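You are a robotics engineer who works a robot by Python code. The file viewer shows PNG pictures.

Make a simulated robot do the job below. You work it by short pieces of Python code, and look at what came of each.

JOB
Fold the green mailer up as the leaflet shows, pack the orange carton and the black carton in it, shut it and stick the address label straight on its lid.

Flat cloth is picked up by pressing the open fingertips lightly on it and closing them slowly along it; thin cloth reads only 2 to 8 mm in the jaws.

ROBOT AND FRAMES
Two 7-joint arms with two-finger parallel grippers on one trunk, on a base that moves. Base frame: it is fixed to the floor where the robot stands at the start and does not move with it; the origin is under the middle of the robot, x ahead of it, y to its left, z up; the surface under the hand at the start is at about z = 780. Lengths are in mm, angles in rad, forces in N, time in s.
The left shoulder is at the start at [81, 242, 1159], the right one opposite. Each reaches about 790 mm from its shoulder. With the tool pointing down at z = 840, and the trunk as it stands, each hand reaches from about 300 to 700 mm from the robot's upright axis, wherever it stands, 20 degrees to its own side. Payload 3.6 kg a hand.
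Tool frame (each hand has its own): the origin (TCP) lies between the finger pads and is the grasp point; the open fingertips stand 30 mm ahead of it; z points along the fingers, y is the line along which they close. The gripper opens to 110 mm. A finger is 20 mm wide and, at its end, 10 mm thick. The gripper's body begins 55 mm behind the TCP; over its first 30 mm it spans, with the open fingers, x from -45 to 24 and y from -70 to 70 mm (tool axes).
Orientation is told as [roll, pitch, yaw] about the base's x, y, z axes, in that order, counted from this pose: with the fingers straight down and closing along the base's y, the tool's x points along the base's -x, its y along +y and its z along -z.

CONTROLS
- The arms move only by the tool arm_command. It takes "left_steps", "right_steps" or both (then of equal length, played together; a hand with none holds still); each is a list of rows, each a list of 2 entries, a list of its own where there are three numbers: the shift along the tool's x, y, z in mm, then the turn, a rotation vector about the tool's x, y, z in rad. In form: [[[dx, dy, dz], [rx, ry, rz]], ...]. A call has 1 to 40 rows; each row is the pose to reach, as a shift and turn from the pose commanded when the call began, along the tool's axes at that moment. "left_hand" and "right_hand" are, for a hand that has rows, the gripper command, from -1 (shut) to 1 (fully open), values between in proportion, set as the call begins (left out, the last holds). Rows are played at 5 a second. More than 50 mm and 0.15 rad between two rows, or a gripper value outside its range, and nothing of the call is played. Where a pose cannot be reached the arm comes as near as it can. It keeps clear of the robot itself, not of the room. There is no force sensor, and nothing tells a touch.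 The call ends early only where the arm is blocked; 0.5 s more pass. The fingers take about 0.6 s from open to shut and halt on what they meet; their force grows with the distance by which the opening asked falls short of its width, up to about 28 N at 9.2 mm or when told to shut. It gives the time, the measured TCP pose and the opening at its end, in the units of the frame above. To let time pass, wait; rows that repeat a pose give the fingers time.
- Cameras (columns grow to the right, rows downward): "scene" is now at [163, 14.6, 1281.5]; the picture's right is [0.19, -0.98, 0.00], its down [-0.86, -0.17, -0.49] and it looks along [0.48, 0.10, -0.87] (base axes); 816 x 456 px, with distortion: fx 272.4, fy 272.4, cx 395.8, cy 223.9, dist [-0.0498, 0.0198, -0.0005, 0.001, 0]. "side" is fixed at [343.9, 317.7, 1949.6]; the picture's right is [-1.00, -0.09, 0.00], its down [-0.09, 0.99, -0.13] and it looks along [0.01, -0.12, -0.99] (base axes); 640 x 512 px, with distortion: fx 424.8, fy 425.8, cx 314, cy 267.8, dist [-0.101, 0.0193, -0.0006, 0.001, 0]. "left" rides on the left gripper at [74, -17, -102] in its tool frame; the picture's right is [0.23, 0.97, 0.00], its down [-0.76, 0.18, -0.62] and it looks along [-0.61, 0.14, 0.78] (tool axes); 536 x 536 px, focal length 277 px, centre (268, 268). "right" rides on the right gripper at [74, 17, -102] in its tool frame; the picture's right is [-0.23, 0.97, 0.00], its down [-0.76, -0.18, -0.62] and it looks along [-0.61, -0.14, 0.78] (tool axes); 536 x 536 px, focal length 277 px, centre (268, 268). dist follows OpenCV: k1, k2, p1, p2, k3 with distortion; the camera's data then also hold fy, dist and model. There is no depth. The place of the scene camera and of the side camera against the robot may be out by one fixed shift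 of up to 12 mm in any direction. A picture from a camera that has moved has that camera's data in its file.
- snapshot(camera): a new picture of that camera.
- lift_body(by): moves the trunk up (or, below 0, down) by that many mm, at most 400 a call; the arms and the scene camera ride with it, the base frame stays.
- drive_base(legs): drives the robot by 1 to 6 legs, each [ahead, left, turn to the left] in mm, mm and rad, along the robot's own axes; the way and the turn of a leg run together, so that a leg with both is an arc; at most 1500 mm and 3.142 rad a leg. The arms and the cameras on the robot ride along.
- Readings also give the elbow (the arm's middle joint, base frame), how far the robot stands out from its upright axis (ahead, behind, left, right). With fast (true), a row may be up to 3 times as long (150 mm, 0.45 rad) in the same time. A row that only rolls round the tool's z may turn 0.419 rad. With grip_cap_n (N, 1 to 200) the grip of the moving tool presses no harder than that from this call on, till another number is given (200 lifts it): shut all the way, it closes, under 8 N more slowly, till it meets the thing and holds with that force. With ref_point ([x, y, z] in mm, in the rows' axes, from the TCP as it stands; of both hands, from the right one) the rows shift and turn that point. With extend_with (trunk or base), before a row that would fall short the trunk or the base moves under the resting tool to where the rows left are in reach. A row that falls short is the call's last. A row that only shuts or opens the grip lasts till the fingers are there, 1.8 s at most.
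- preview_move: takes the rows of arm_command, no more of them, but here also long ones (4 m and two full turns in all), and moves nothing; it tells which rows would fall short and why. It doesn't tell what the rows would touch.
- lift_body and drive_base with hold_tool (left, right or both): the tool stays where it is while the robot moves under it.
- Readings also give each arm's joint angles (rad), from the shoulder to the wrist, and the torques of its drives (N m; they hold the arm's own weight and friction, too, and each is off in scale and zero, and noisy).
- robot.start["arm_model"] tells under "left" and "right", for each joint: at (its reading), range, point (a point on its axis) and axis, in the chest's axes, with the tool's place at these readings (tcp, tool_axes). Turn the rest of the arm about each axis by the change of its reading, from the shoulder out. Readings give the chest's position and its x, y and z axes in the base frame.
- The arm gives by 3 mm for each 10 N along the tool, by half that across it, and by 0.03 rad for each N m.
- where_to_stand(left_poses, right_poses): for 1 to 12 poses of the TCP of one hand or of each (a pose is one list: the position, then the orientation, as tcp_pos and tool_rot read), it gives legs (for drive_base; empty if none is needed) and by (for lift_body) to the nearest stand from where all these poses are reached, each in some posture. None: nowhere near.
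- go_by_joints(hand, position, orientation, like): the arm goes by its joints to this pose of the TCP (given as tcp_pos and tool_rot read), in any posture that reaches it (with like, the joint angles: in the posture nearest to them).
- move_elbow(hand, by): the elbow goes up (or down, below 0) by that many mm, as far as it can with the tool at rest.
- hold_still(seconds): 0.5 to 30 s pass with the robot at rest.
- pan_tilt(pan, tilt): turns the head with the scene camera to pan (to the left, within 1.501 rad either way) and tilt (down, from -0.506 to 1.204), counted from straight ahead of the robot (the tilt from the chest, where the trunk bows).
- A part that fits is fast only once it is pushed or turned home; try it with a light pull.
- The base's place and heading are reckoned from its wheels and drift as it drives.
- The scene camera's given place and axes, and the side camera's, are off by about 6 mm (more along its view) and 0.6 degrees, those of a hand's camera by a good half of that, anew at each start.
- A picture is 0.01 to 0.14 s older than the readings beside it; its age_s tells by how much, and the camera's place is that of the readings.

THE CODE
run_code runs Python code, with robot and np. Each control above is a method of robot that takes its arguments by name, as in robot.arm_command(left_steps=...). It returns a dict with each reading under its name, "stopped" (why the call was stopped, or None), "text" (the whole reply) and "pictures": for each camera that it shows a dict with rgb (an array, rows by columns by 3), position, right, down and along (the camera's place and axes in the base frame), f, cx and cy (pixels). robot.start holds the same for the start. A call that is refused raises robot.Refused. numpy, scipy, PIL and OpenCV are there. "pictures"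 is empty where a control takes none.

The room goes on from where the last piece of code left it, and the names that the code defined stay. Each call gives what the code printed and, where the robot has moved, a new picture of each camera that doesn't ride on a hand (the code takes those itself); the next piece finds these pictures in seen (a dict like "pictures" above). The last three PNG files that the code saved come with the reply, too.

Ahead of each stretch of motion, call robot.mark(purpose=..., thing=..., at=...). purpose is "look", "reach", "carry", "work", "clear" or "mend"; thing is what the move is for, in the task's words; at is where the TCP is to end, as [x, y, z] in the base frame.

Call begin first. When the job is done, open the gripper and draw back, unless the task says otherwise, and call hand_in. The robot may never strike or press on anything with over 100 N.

Request:
begin()

```text
The code runs in /workdir/runs/start0.
time_s: 0.0
left_tcp_pos: [342.2, 229.0, 995.0]
left_tool_rot: [-0.002, 0.0, 0.003]
left_width: 109.5
left_joint angles: [1.573, 1.065, -1.269, 2.438, 2.379, -2.149, 2.112]
left_joint torques: [10.5, 1.19, 4.01, 0.1, 0.03, -0.06, 0.01]
left_elbow: [254.9, 502.3, 1136.4]
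right_tcp_pos: [405.5, -66.7, 1088.5]
right_tool_rot: [0.002, 0.0, 0.0]
right_width: 109.9
right_joint angles: [2.201, 0.447, -1.688, 1.941, -1.728, 1.82, -2.257]
right_joint torques: [13.3, -0.26, 6.57, -3.18, 0.02, -0.03, 0.03]
right_elbow: [345.1, -351.0, 1289.1]
trunk travel left (down, up): [-275.0, 488.0]
robot x, y, heading: [0.3, -2.0, -0.003]
stands out: [466.0, 280.0, 568.0, 410.0]
chest position: [62.0, -0.3, 1162.4]
chest axes: [[0.9852, 0.0, -0.1713], [0.0, 1.0, -0.0001], [0.1713, 0.0001, 0.9852]]
head pan, tilt: [0.195, 1.061]
at 0 s; pictures: scene, side
```

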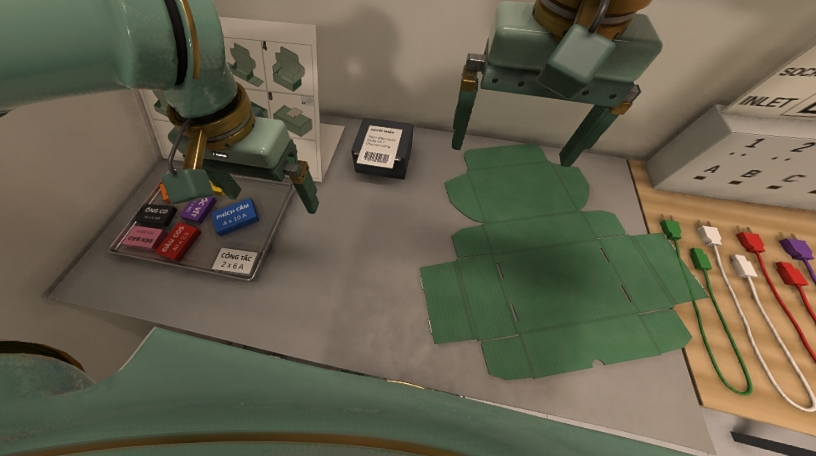

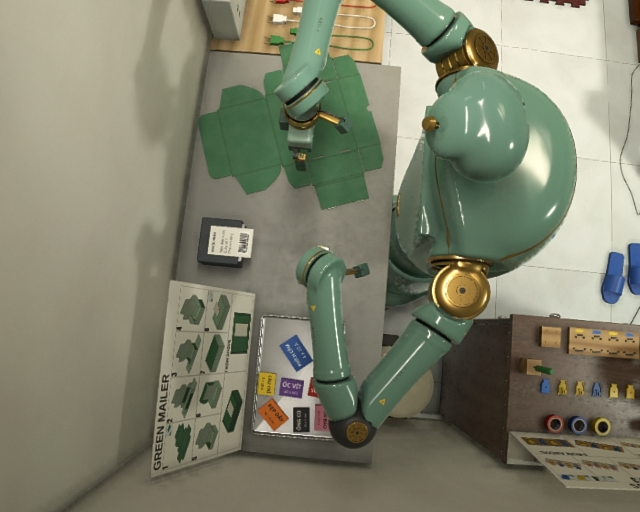

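```python
import numpy as np, cv2
from PIL import Image
print(robot.start.keys())
print(robot.start['text'])
P={}
for c in ['scene','side','left','right']:
    r=robot.snapshot(camera=c)
    P[c]=r['pictures'][c]
    print(c,{k:v for k,v in P[c].items() if k!='rgb'})
def save(name,img,s=1):
    im=Image.fromarray(np.asarray(img).astype(np.uint8))
    if s!=1: im=im.resize((int(im.width*s),int(im.height*s)),Image.LANCZOS)
    im.save(name)
save('left.png',P['left']['rgb'],2)
save('right.png',P['right']['rgb'],2)
leaf=P['side']['rgb'][270:490,140:270]
save('leaf.png',np.rot90(leaf,-1),6)
print(robot.start['arm_model'])
```

```text
dict_keys(['stopped', 'text', 'time_s', 'left_tcp_pos', 'left_tool_rot', 'left_width', 'left_joint angles', 'left_joint torques', 'left_elbow', 'right_tcp_pos', 'right_tool_rot', 'right_width', 'right_joint angles', 'right_joint torques', 'right_elbow', 'trunk travel left (down, up)', 'robot x, y, heading', 'stands out', 'chest position', 'chest axes', 'head pan, tilt', 'pictures', 'arm_model'])
time_s: 0.0
left_tcp_pos: [342.2, 229.0, 995.0]
left_tool_rot: [-0.002, 0.0, 0.003]
left_width: 109.5
left_joint angles: [1.573, 1.065, -1.269, 2.438, 2.379, -2.149, 2.112]
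left_joint torques: [10.5, 1.19, 4.01, 0.1, 0.03, -0.06, 0.01]
left_elbow: [254.9, 502.3, 1136.4]
right_tcp_pos: [405.5, -66.7, 1088.5]
right_tool_rot: [0.002, 0.0, 0.0]
right_width: 109.9
right_joint angles: [2.201, 0.447, -1.688, 1.941, -1.728, 1.82, -2.257]
right_joint torques: [13.3, -0.26, 6.57, -3.18, 0.02, -0.03, 0.03]
right_elbow: [345.1, -351.0, 1289.1]
trunk travel left (down, up): [-275.0, 488.0]
robot x, y, heading: [0.3, -2.0, -0.003]
stands out: [466.0, 280.0, 568.0, 410.0]
chest position: [62.0, -0.3, 1162.4]
chest axes: [[0.9852, 0.0, -0.1713], [0.0, 1.0, -0.0001], [0.1713, 0.0001, 0.9852]]
head pan, tilt: [0.195, 1.061]
scene {'position': array([ 163. ,   14.6, 1281.5]), 'right': array([ 0.1948, -0.9808,  0.    ]), 'down': array([-0.8563, -0.1701, -0.4877]), 'along': array([ 0.4783,  0.095 , -0.873 ]), 'f': 272.4, 'cx': 395.8, 'cy': 223.9, 'fy': 272.4, 'dist': array([-0.0498,  0.0198, -0.0005,  0.001 ,  0.    ]), 'model': 'radial', 'age_s': 0.025}
side {'position': array([ 343.9,  317.7, 1949.6]), 'right': array([-0.9955, -0.0949,  0.    ]), 'down': array([-0.0941,  0.9877, -0.1252]), 'along': array([ 0.0119, -0.1247, -0.9921]), 'f': 424.8, 'cx': 314.0, 'cy': 267.8, 'fy': 425.8, 'dist': array([-0.101 ,  0.0193, -0.0006,  0.001 ,  0.    ]), 'model': 'radial', 'age_s': 0.032}
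left {'position': array([ 268.3,  212.1, 1096.7]), 'right': array([-2.292e-01,  9.734e-01, -6.000e-04]), 'down': array([0.7605, 0.1794, 0.6241]), 'along': array([ 0.6075,  0.1425, -0.7815]), 'f': 276.6, 'cx': 268.0, 'cy': 268.0, 'age_s': 0.027}
right {'position': array([ 331.5,  -49.3, 1189.2]), 'right': array([2.261e-01, 9.741e-01, 3.000e-04]), 'down': array([ 0.7622, -0.1771,  0.6227]), 'along': array([ 0.6067, -0.1406, -0.7825]), 'f': 276.6, 'cx': 268.0, 'cy': 268.0, 'age_s': 0.052}
{'left': {'at': [1.57167, 1.06517, -1.2692, 2.4384, 2.37906, -2.1492, 2.11272], 'range': [[-1.15192, 2.96706], [-0.40143, 2.56563], [-2.56563, 2.56563], [0.03491, 2.51327], [-2.86234, 2.86234], [-2.86234, 2.86234], [-3.00197, 3.00197]], 'point': [[19.3, 173.6, 0.2], [19.3, 241.6, 0.2], [64.7, 323.5, 0.3], [194.8, 501.1, 9.1], [238.2, 418.2, 33.5], [271.6, 228.9, 71.2], [281.1, 228.9, 17.0]], 'axis': [[0.0, -1.0, -0.0001], [-0.0014, -0.0001, 1.0], [-0.4844, -0.8748, -0.0008], [0.2612, -0.1438, -0.9545], [-0.1704, 0.9664, -0.1922], [-0.8171, 0.4461, 0.3651], [-0.1716, 0.0004, 0.9852]], 'slides': [False, False, False, False, False, False, False], 'tcp': [304.2, 228.9, -116.0], 'tool_axes': [[-0.9852, -0.001, -0.1716], [-0.0009, 1.0, -0.0006], [0.1716, -0.0004, -0.9852]]}, 'right': {'at': [2.20034, 0.44663, -1.68721, 1.94116, -1.72735, 1.8209, -2.25758], 'range': [[-1.15192, 2.96706], [-0.40143, 2.56563], [-2.56563, 2.56563], [0.03491, 2.51327], [-2.86234, 2.86234], [-2.86234, 2.86234], [-3.00197, 3.00197]], 'point': [[19.4, -173.8, 0.2], [19.4, -241.8, 0.2], [87.6, -282.2, 49.9], [258.8, -350.4, 170.6], [294.4, -261.4, 182.6], [318.5, -67.2, 174.0], [327.9, -67.2, 119.8]], 'axis': [[0.0, -1.0, -0.0001], [0.5892, 0.0001, -0.808], [0.7288, -0.4319, 0.5314], [-0.5447, 0.1047, 0.8321], [0.1232, 0.9914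, -0.0441], [-0.5744, 0.5488, -0.6073], [0.171, 0.0001, -0.9853]], 'slides': [False, False, False, False, False, False, False], 'tcp': [351.0, -67.2, -13.2], 'tool_axes': [[-0.9853, -0.0003, -0.171], [-0.0003, 1.0, 0.0], [0.171, 0.0001, -0.9853]]}}
at 0 s; pictures: left.png, right.png, leaf.png
```

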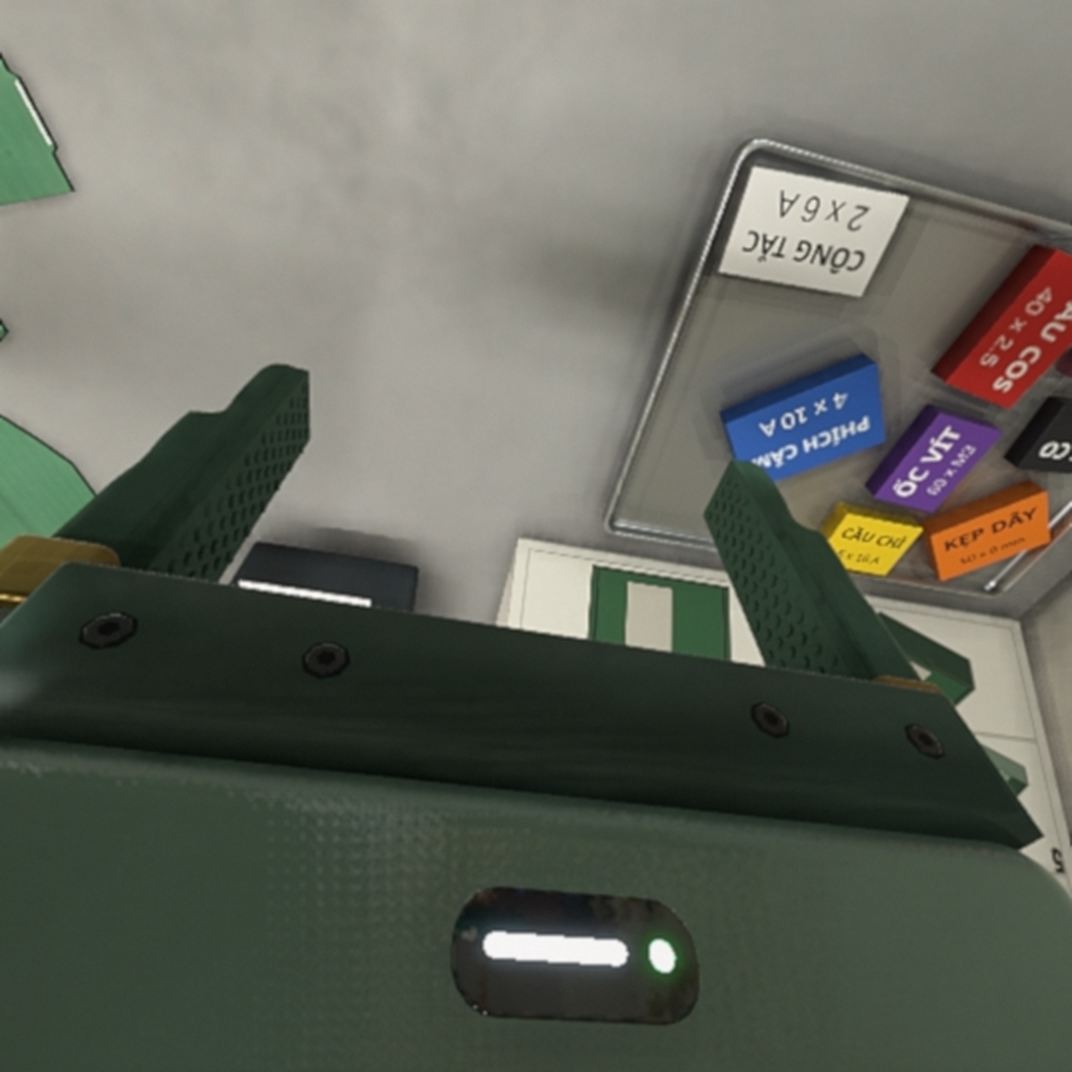

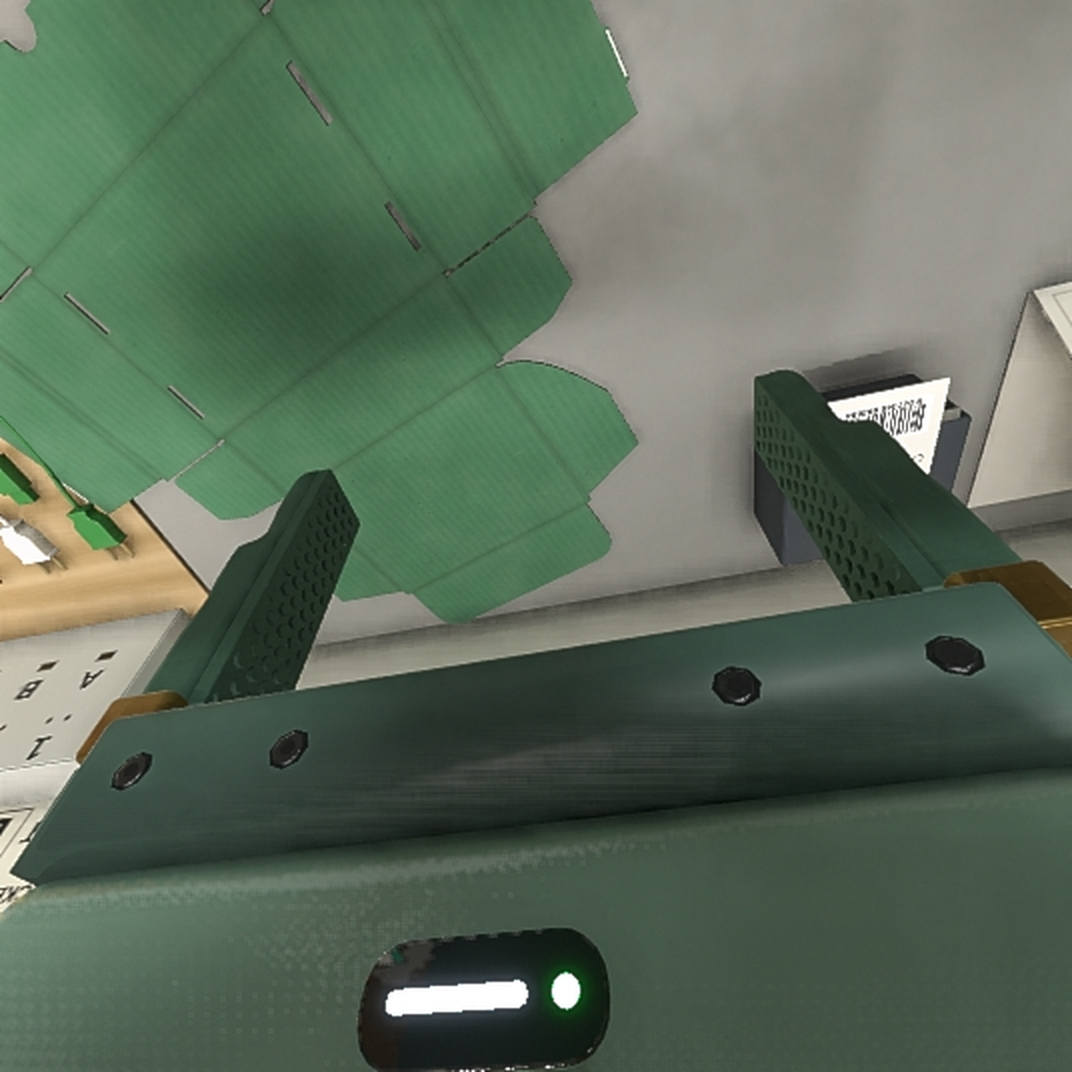

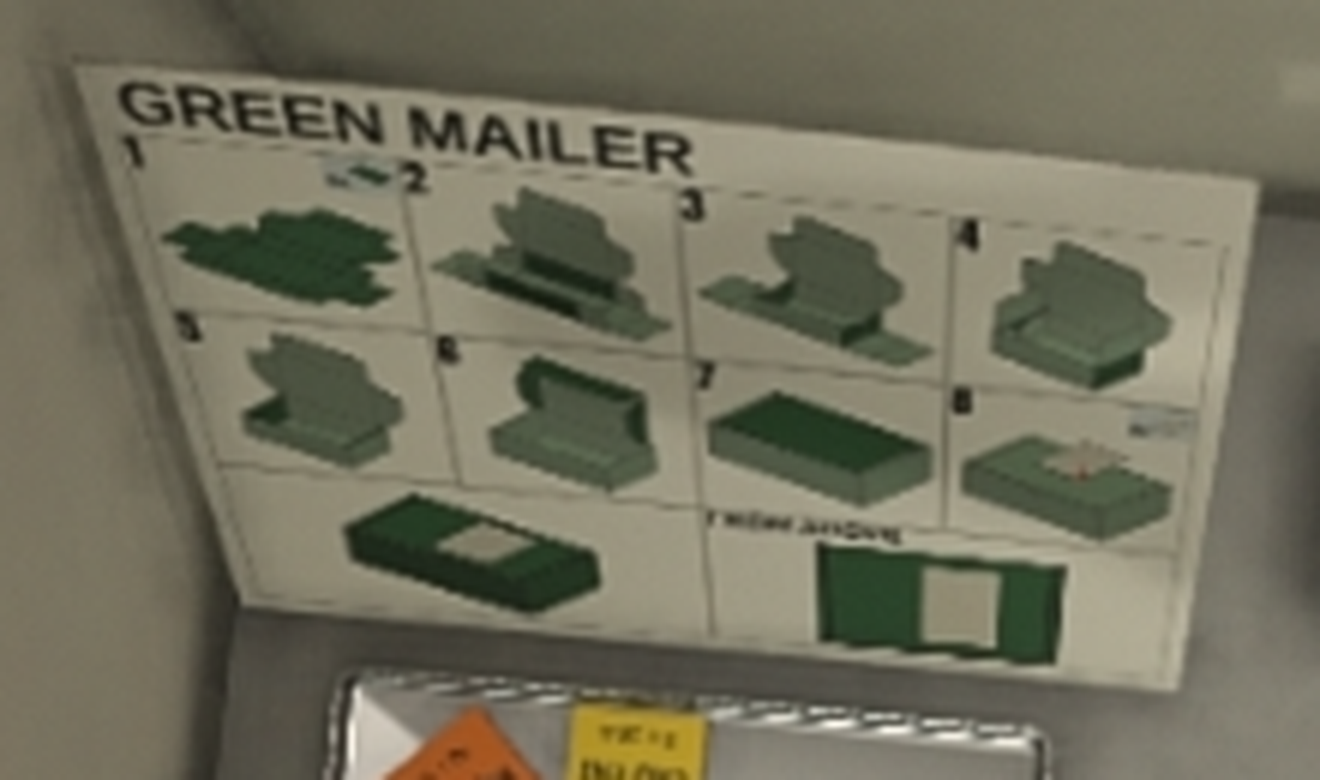

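```python
def project(p,X):
    X=np.asarray(X,float)
    d=X-p['position']
    x=d@p['right']; y=d@p['down']; z=d@p['along']
    x=x/z;y=y/z
    if 'dist' in p:
        k1,k2,p1,p2,k3=p['dist']; r2=x*x+y*y
        k=1+k1*r2+k2*r2**2+k3*r2**3
        x,y=x*k+2*p1*x*y+p2*(r2+2*x*x), y*k+p1*(r2+2*y*y)+2*p2*x*y
    return np.stack([p['f']*x+p['cx'],p.get('fy',p['f'])*y+p['cy']],-1)
def ray(p,uv):
    u,v=uv
    x=(u-p['cx'])/p['f']; y=(v-p['cy'])/p.get('fy',p['f'])
    if 'dist' in p:
        k1,k2,p1,p2,k3=p['dist']; x0,y0=x,y
        for i in range(30):
            r2=x*x+y*y;k=1+k1*r2+k2*r2**2+k3*r2**3
            x=(x0-2*p1*x*y-p2*(r2+2*x*x))/k; y=(y0-p1*(r2+2*y*y)-2*p2*x*y)/k
    d=x*p['right']+y*p['down']+p['along']
    return d/np.linalg.norm(d)
def onz(p,uv,z):
    d=ray(p,uv); return p['position']+d*(z-p['position'][2])/d[2]
def tri(obs):
    A=np.zeros((3,3));b=np.zeros(3)
    for p,uv in obs:
        d=ray(p,uv);M=np.eye(3)-np.outer(d,d);A+=M;b+=M@p['position']
    X=np.linalg.solve(A,b)
    return X,[float(np.linalg.norm(np.cross(X-p['position'],ray(p,uv)))) for p,uv in obs]
def plan(p,z,x0,x1,y0,y1,s=2,grid=50):
    # picture: up = +x, left = +y
    xs=np.arange(x1,x0,-1/s); ys=np.arange(y1,y0,-1/s)
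    Y,X=np.meshgrid(ys,xs)
    pts=np.stack([X,Y,np.full_like(X,z)],-1)
    uv=project(p,pts).astype(np.float32)
    im=cv2.remap(np.ascontiguousarray(p['rgb']),uv[...,0],uv[...,1],cv2.INTER_CUBIC)
    if grid:
        for x in np.arange(np.ceil(x0/grid)*grid,x1,grid):
            r=int((x1-x)*s); cv2.line(im,(0,r),(12,r),(255,255,0),1); cv2.putText(im,str(int(x)),(14,r+4),0,0.4,(255,255,0),1)
            for y in np.arange(np.ceil(y0/grid)*grid,y1,grid):
                c=int((y1-y)*s); cv2.drawMarker(im,(c,r),(255,255,0),cv2.MARKER_CROSS,5,1)
        for y in np.arange(np.ceil(y0/grid)*grid,y1,grid):
            c=int((y1-y)*s); cv2.putText(im,str(int(y)),(c-12,12),0,0.4,(255,255,0),1)
    return im
save('a.png',plan(P['scene'],780,150,750,-450,250,1.7))
save('b.png',plan(P['right'],780,150,750,-450,250,1.7))
save('c.png',plan(P['side'],780,150,750,-450,250,1.7))
```

```text
at 0 s; pictures: a.png, b.png, c.png
```

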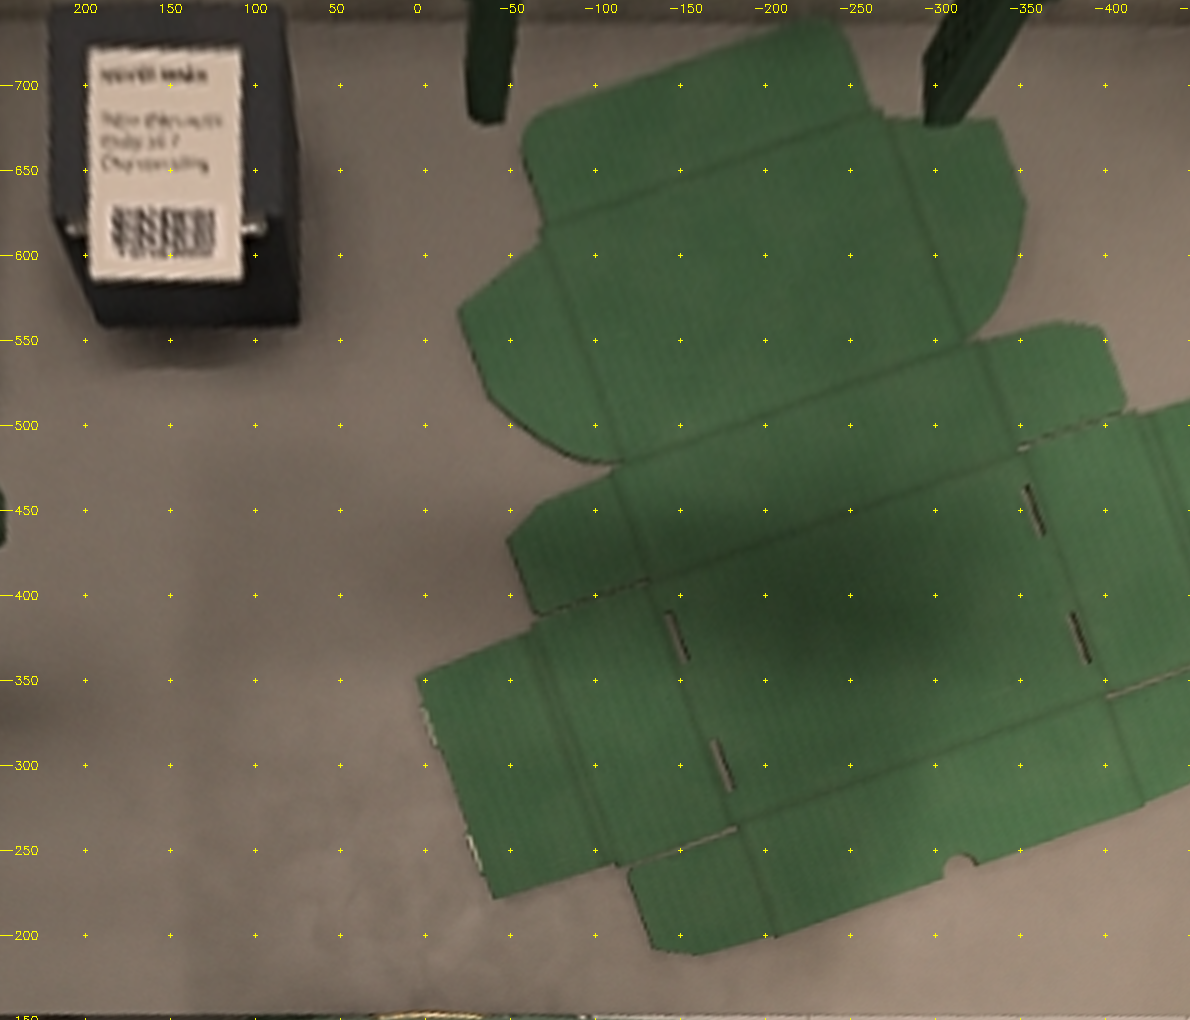

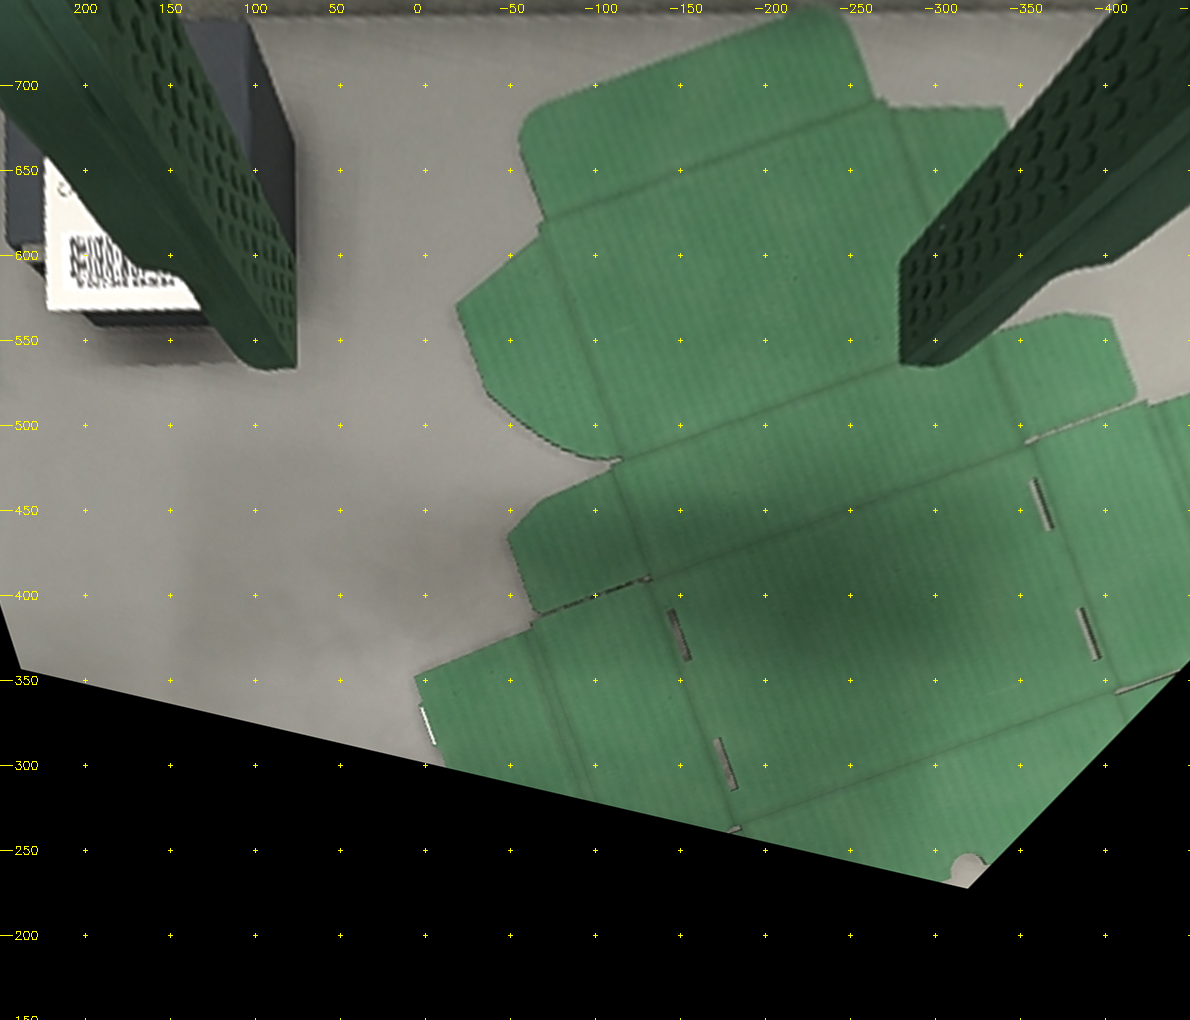

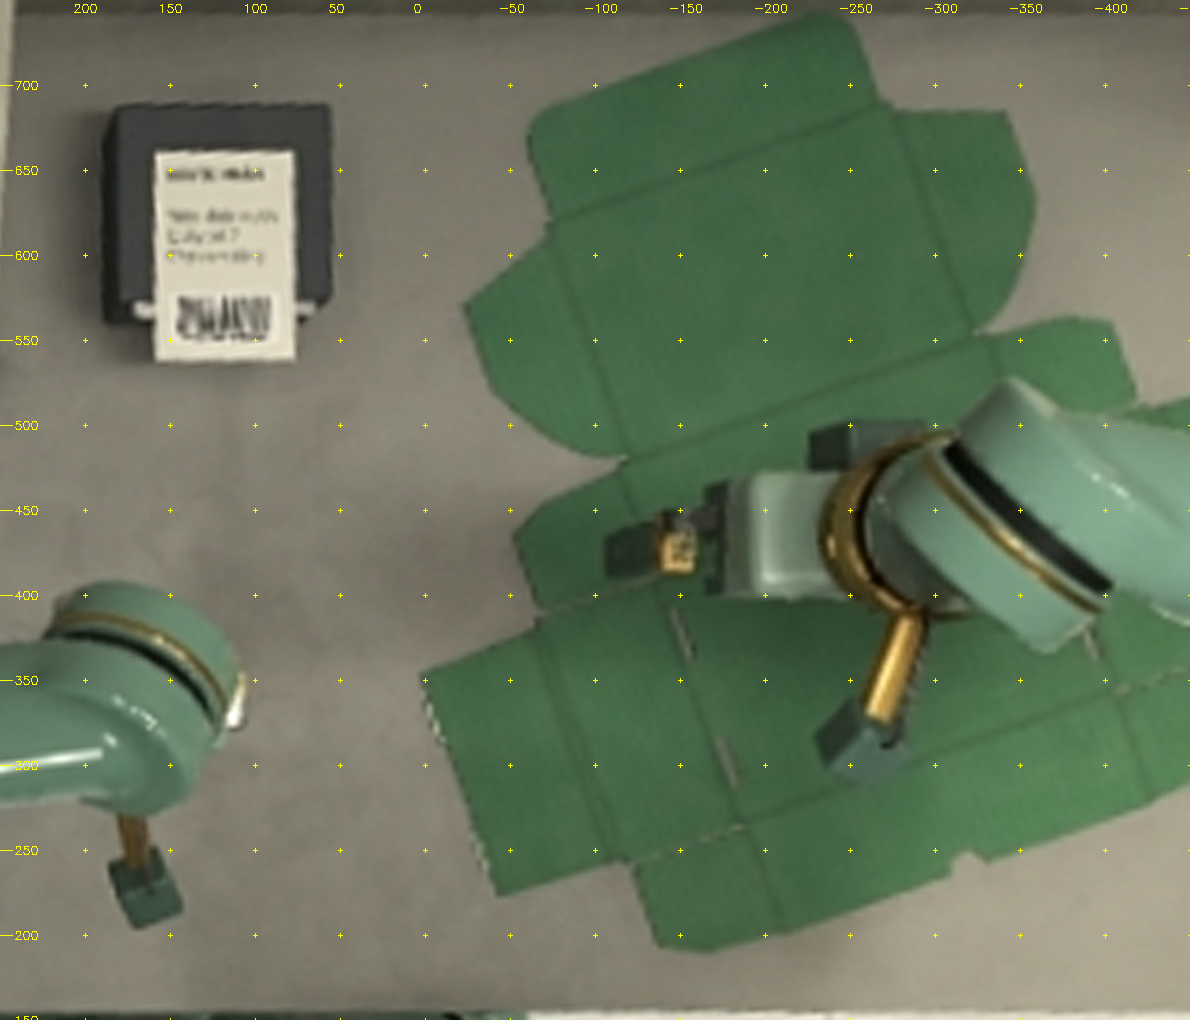

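```python
save('a.png',plan(P['scene'],780,100,800,-750,50,1.6))
save('b.png',plan(P['side'],780,100,800,-750,800,0.95))
save('c.png',P['scene']['rgb'][100:400,400:816],3.4)
```

```text
at 0 s; pictures: a.png, b.png, c.png
```

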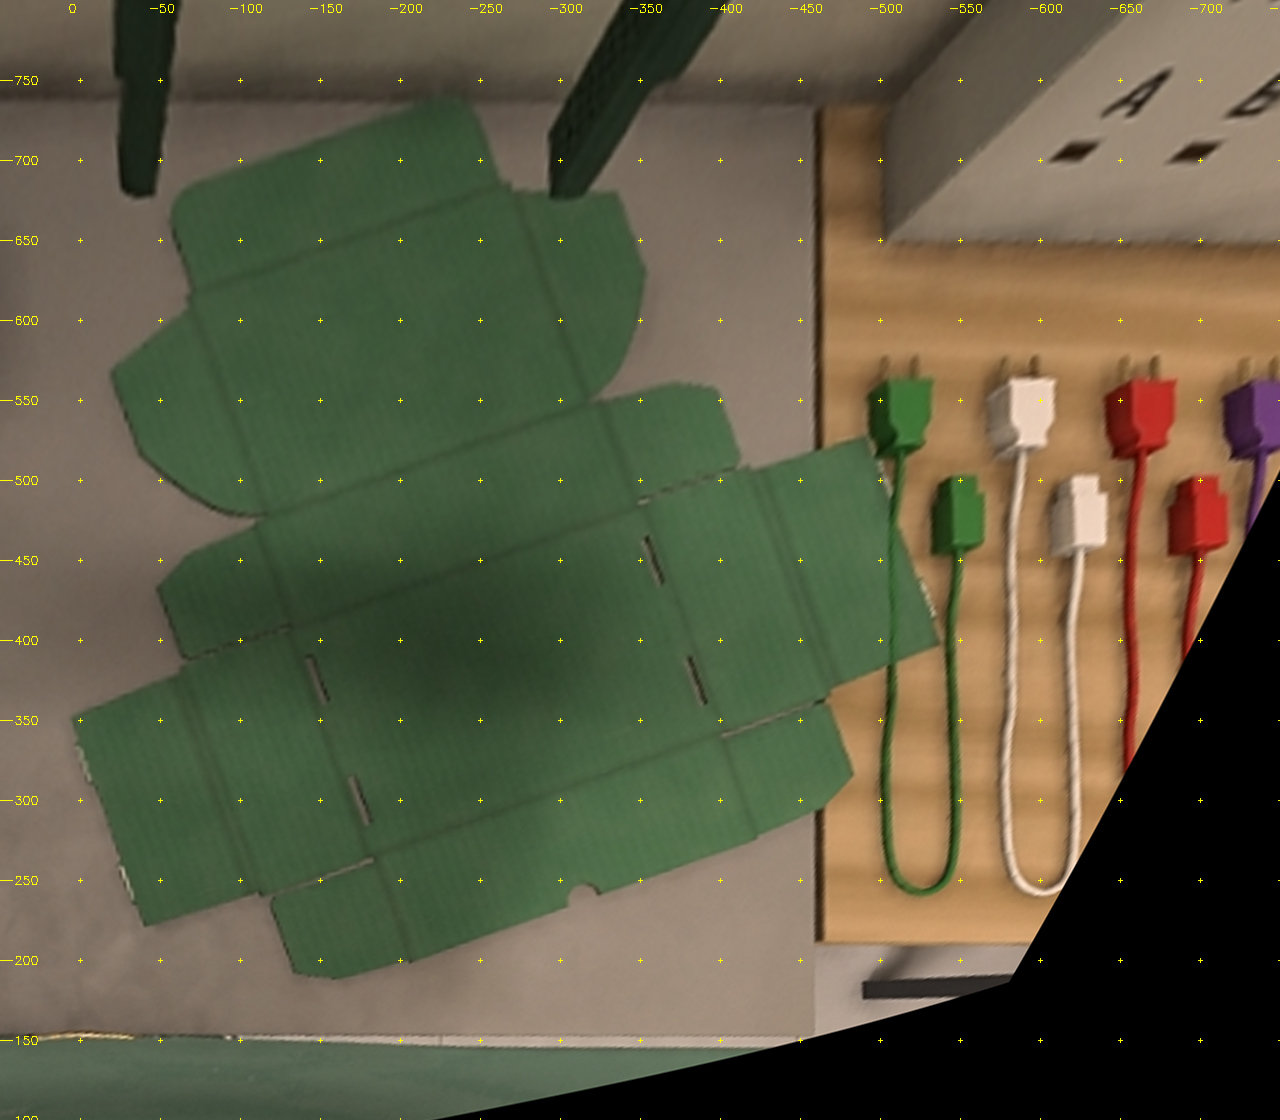

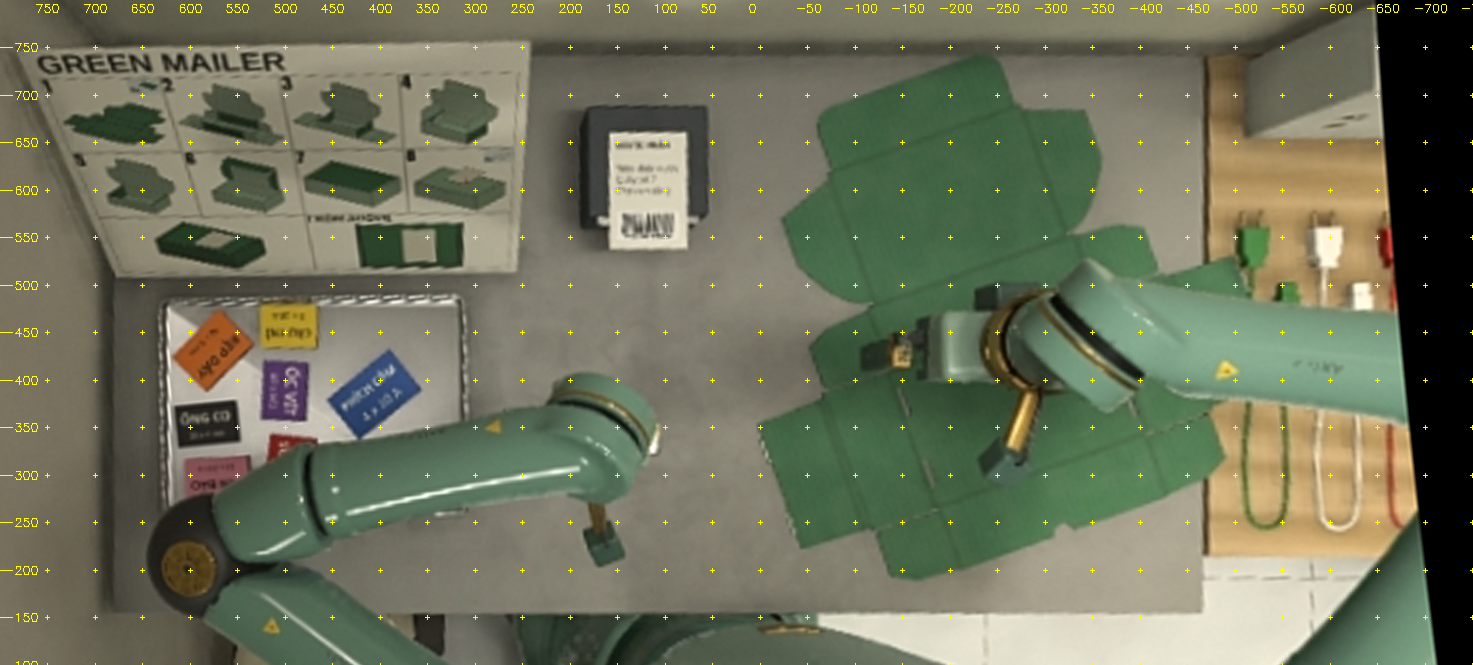

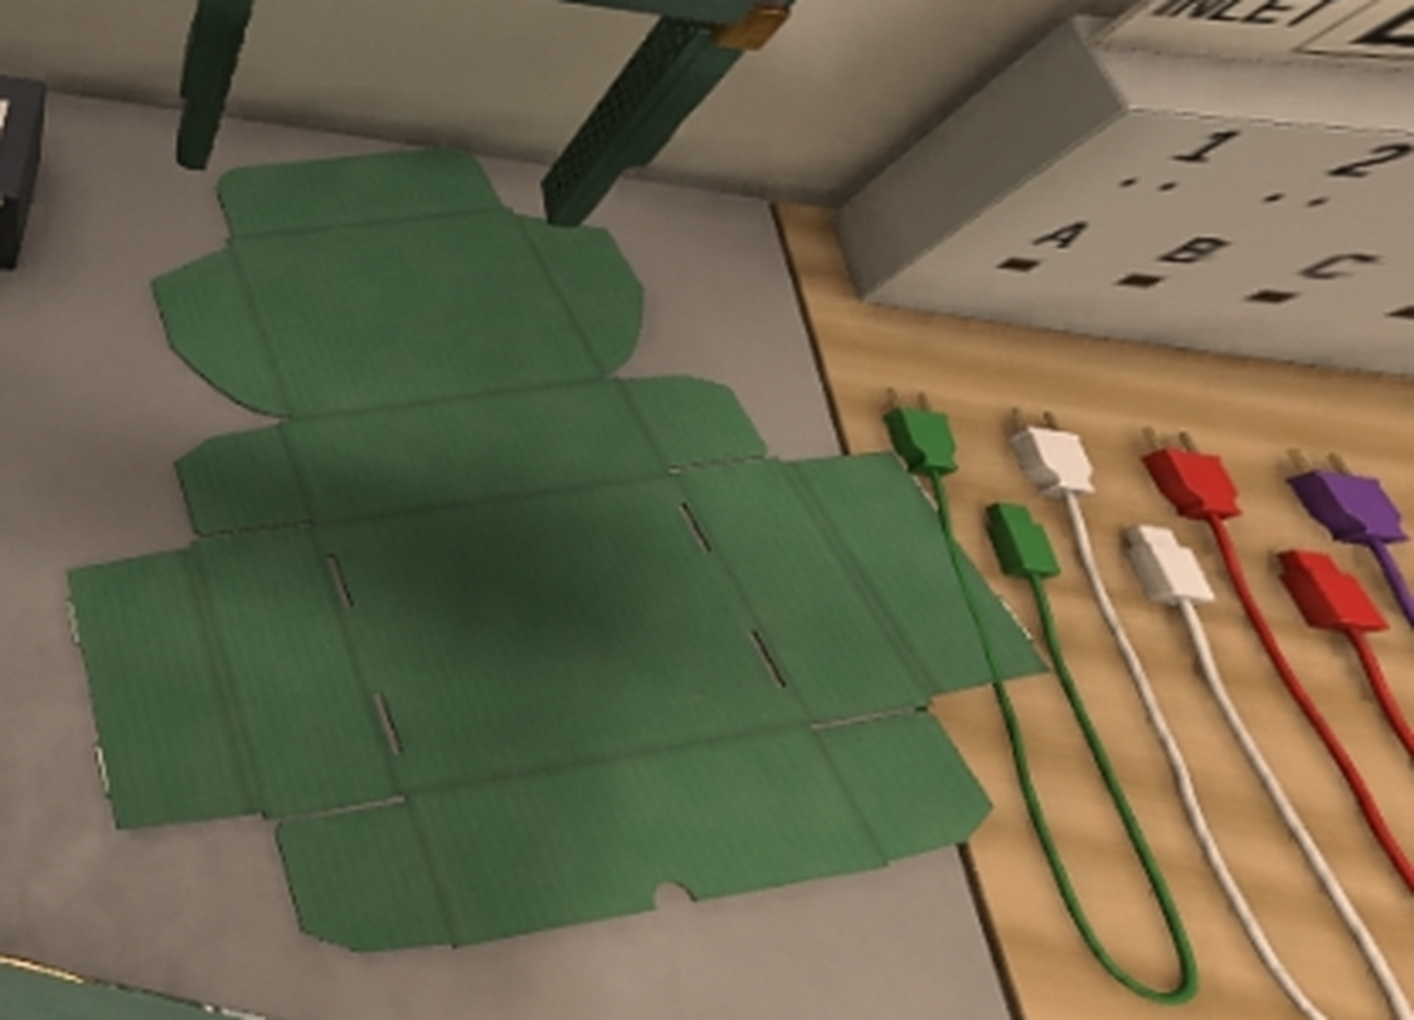

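```python
def snap(c,n=1):
    ps=[robot.snapshot(camera=c)['pictures'][c] for i in range(n)]
    p=dict(ps[-1]); p['rgb']=np.mean([q['rgb'].astype(float) for q in ps],0).round().astype(np.uint8)
    return p
P={c:snap(c,6) for c in ['scene','side','left','right']}
def planr(p,z,c,ang,a0,a1,b0,b1,s=2,grid=20,gain=1):
    # a: along direction ang (picture up), b: to the left of it
    ea=np.array([np.cos(ang),np.sin(ang),0]);eb=np.array([-np.sin(ang),np.cos(ang),0])
    As=np.arange(a1,a0,-1/s);Bs=np.arange(b1,b0,-1/s)
    B,A=np.meshgrid(Bs,As)
    pts=np.array([c[0],c[1],z])+A[...,None]*ea+B[...,None]*eb
    uv=project(p,pts).astype(np.float32)
    im=cv2.remap(np.ascontiguousarray(p['rgb']),uv[...,0],uv[...,1],cv2.INTER_CUBIC)
    im=np.clip(im.astype(float)*gain,0,255).astype(np.uint8)
    if grid:
        for a in np.arange(np.ceil(a0/grid)*grid,a1,grid):
            r=int(round((a1-a)*s)); cv2.putText(im,str(int(a)),(2,r+4),0,0.35,(255,255,0),1)
            for b in np.arange(np.ceil(b0/grid)*grid,b1,grid):
                cc=int(round((b1-b)*s)); cv2.drawMarker(im,(cc,r),(255,255,0),cv2.MARKER_CROSS,3,1)
        for b in np.arange(np.ceil(b0/grid)*grid,b1,grid):
            cc=int(round((b1-b)*s)); cv2.putText(im,str(int(b)),(cc-12,10),0,0.35,(255,255,0),1)
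    return im
save('a.png',planr(P['right'],782,(376,-268),np.radians(19.7),-170,390,-290,290,2.4,gain=1.3))
save('b.png',planr(P['scene'],782,(374,-266),np.radians(19.5),-170,390,-290,290,2.4,gain=1.5))
leaf=P['side']['rgb'][270:490,140:270]
L=np.rot90(leaf,-1)
save('c.png',L[15:65,20:120],13)
```

```text
at 0 s; pictures: a.png, b.png, c.png
```

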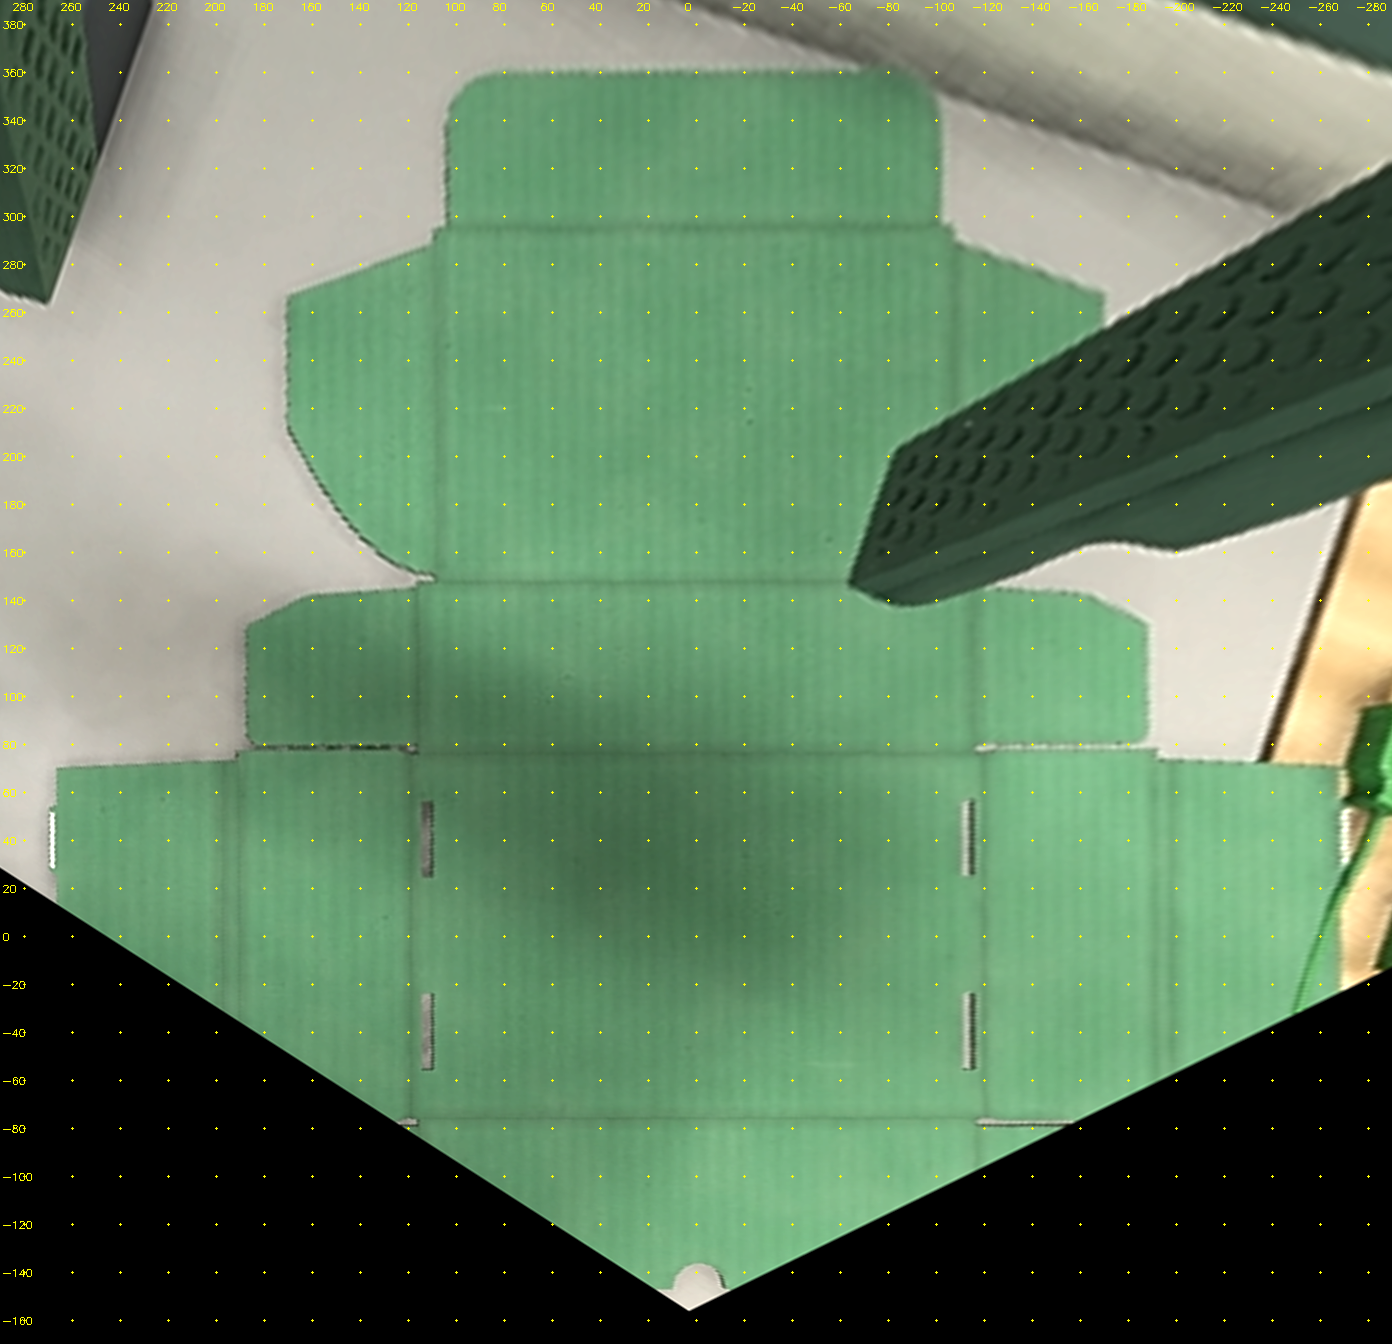

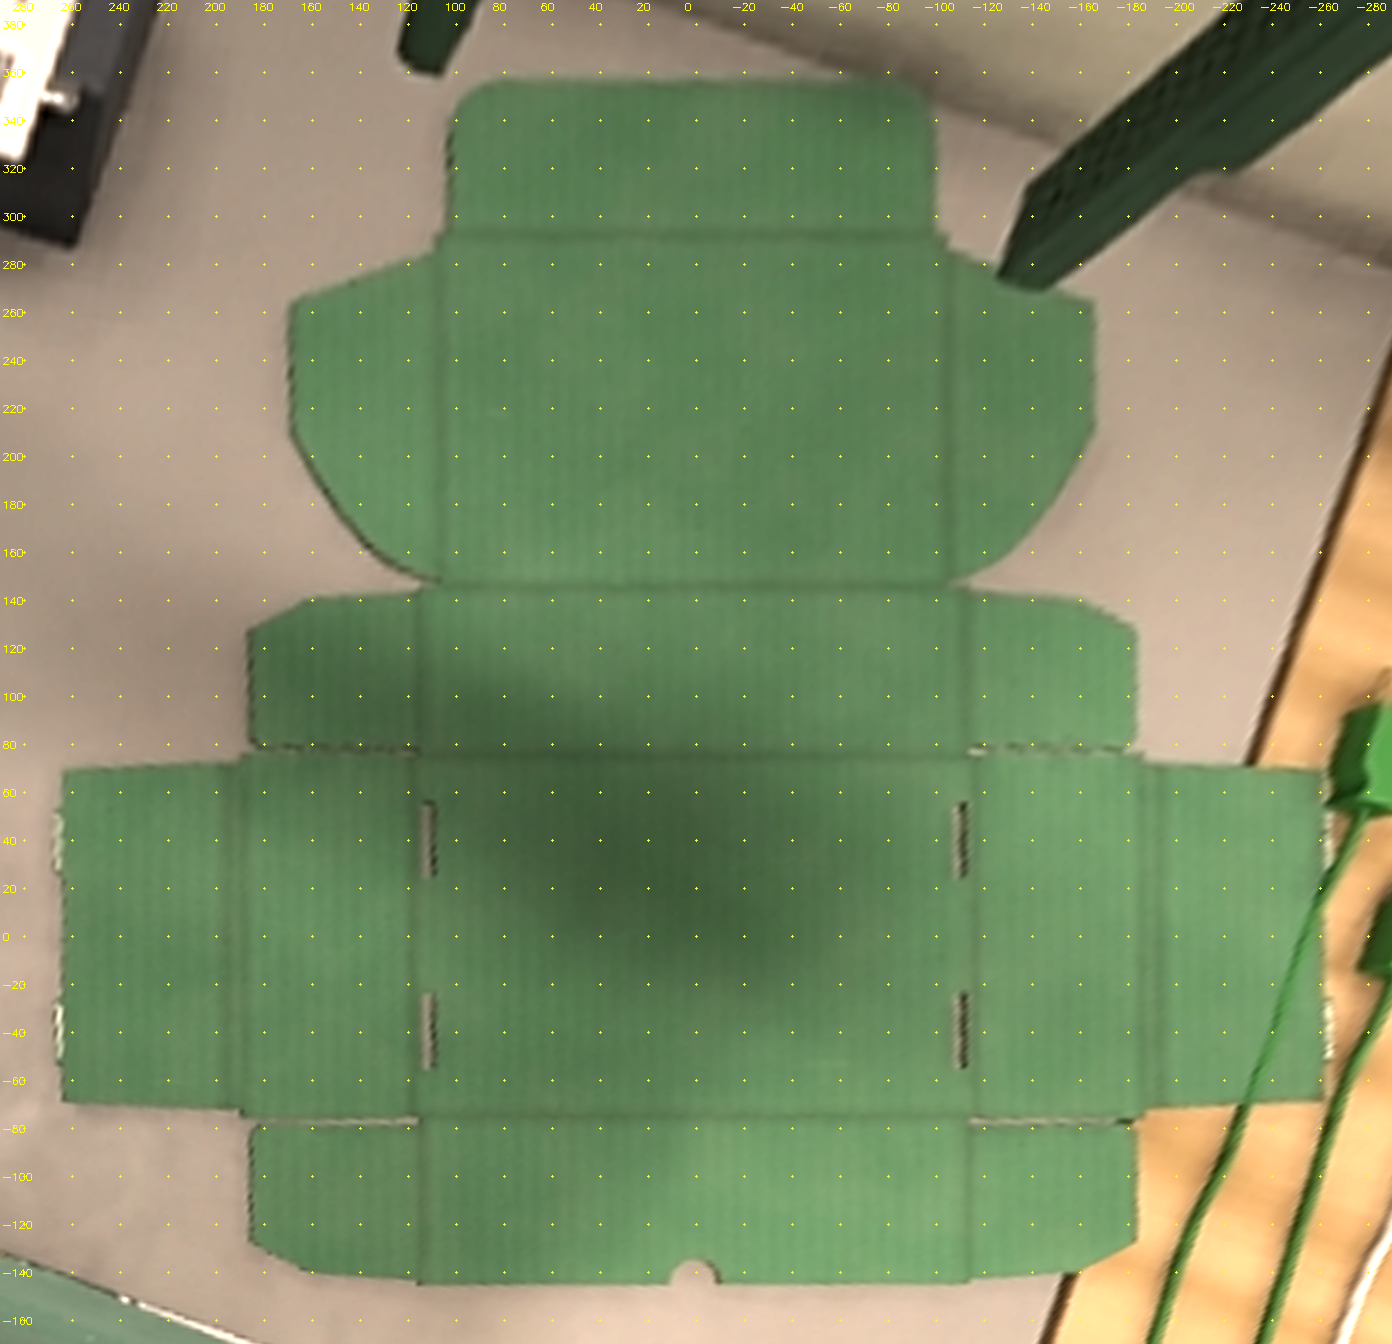

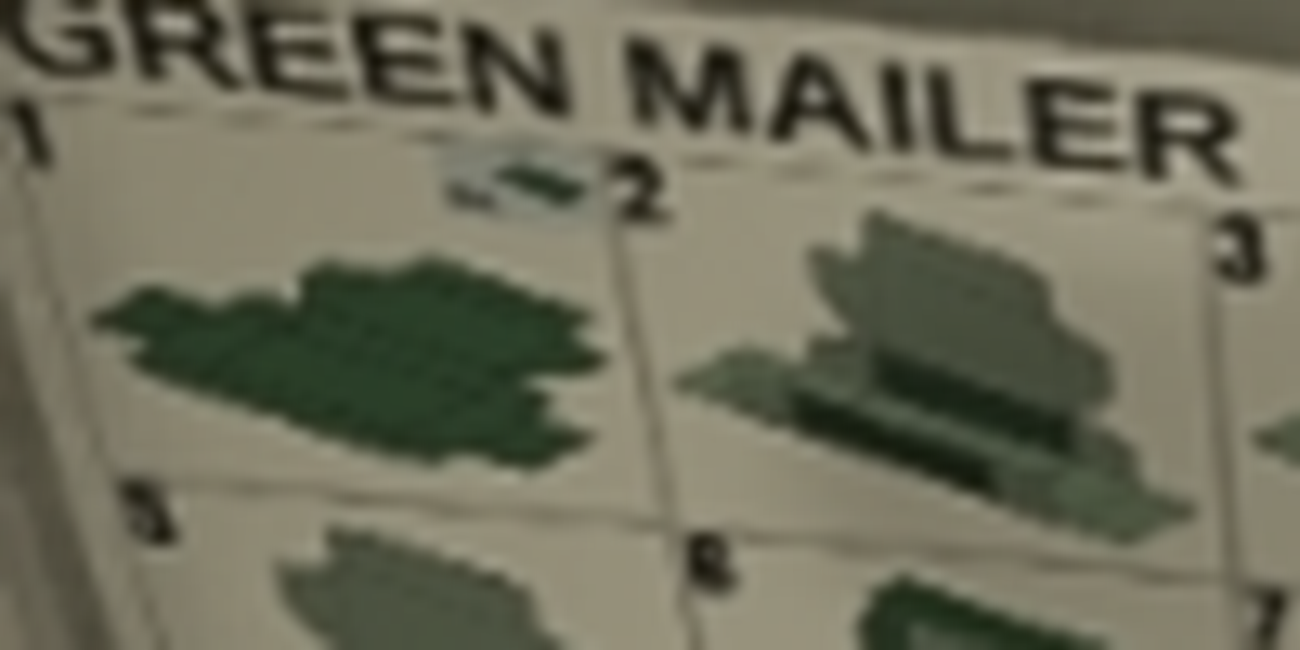

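```python
def crop(p,u0,u1,v0,v1,s,gain=1,gamma=1):
    im=p['rgb'][v0:v1,u0:u1].astype(float)/255
    im=np.clip(im**gamma*gain,0,1)*255
    return cv2.resize(im.astype(np.uint8),None,fx=s,fy=s,interpolation=cv2.INTER_CUBIC)
a=crop(P['right'],360,490,170,310,5,1.2,0.6); b=crop(P['right'],70,200,220,360,5,1.2,0.6)
save('a.png',np.hstack([a,b]))
save('b.png',crop(P['right'],130,340,0,240,5,1.1))
a=crop(P['scene'],335,430,105,195,7,1.2,0.6); b=crop(P['side'],180,275,195,285,7,1.2,0.6)
save('c.png',np.hstack([a,b]))
```

```text
at 0 s; pictures: a.png, b.png, c.png
```

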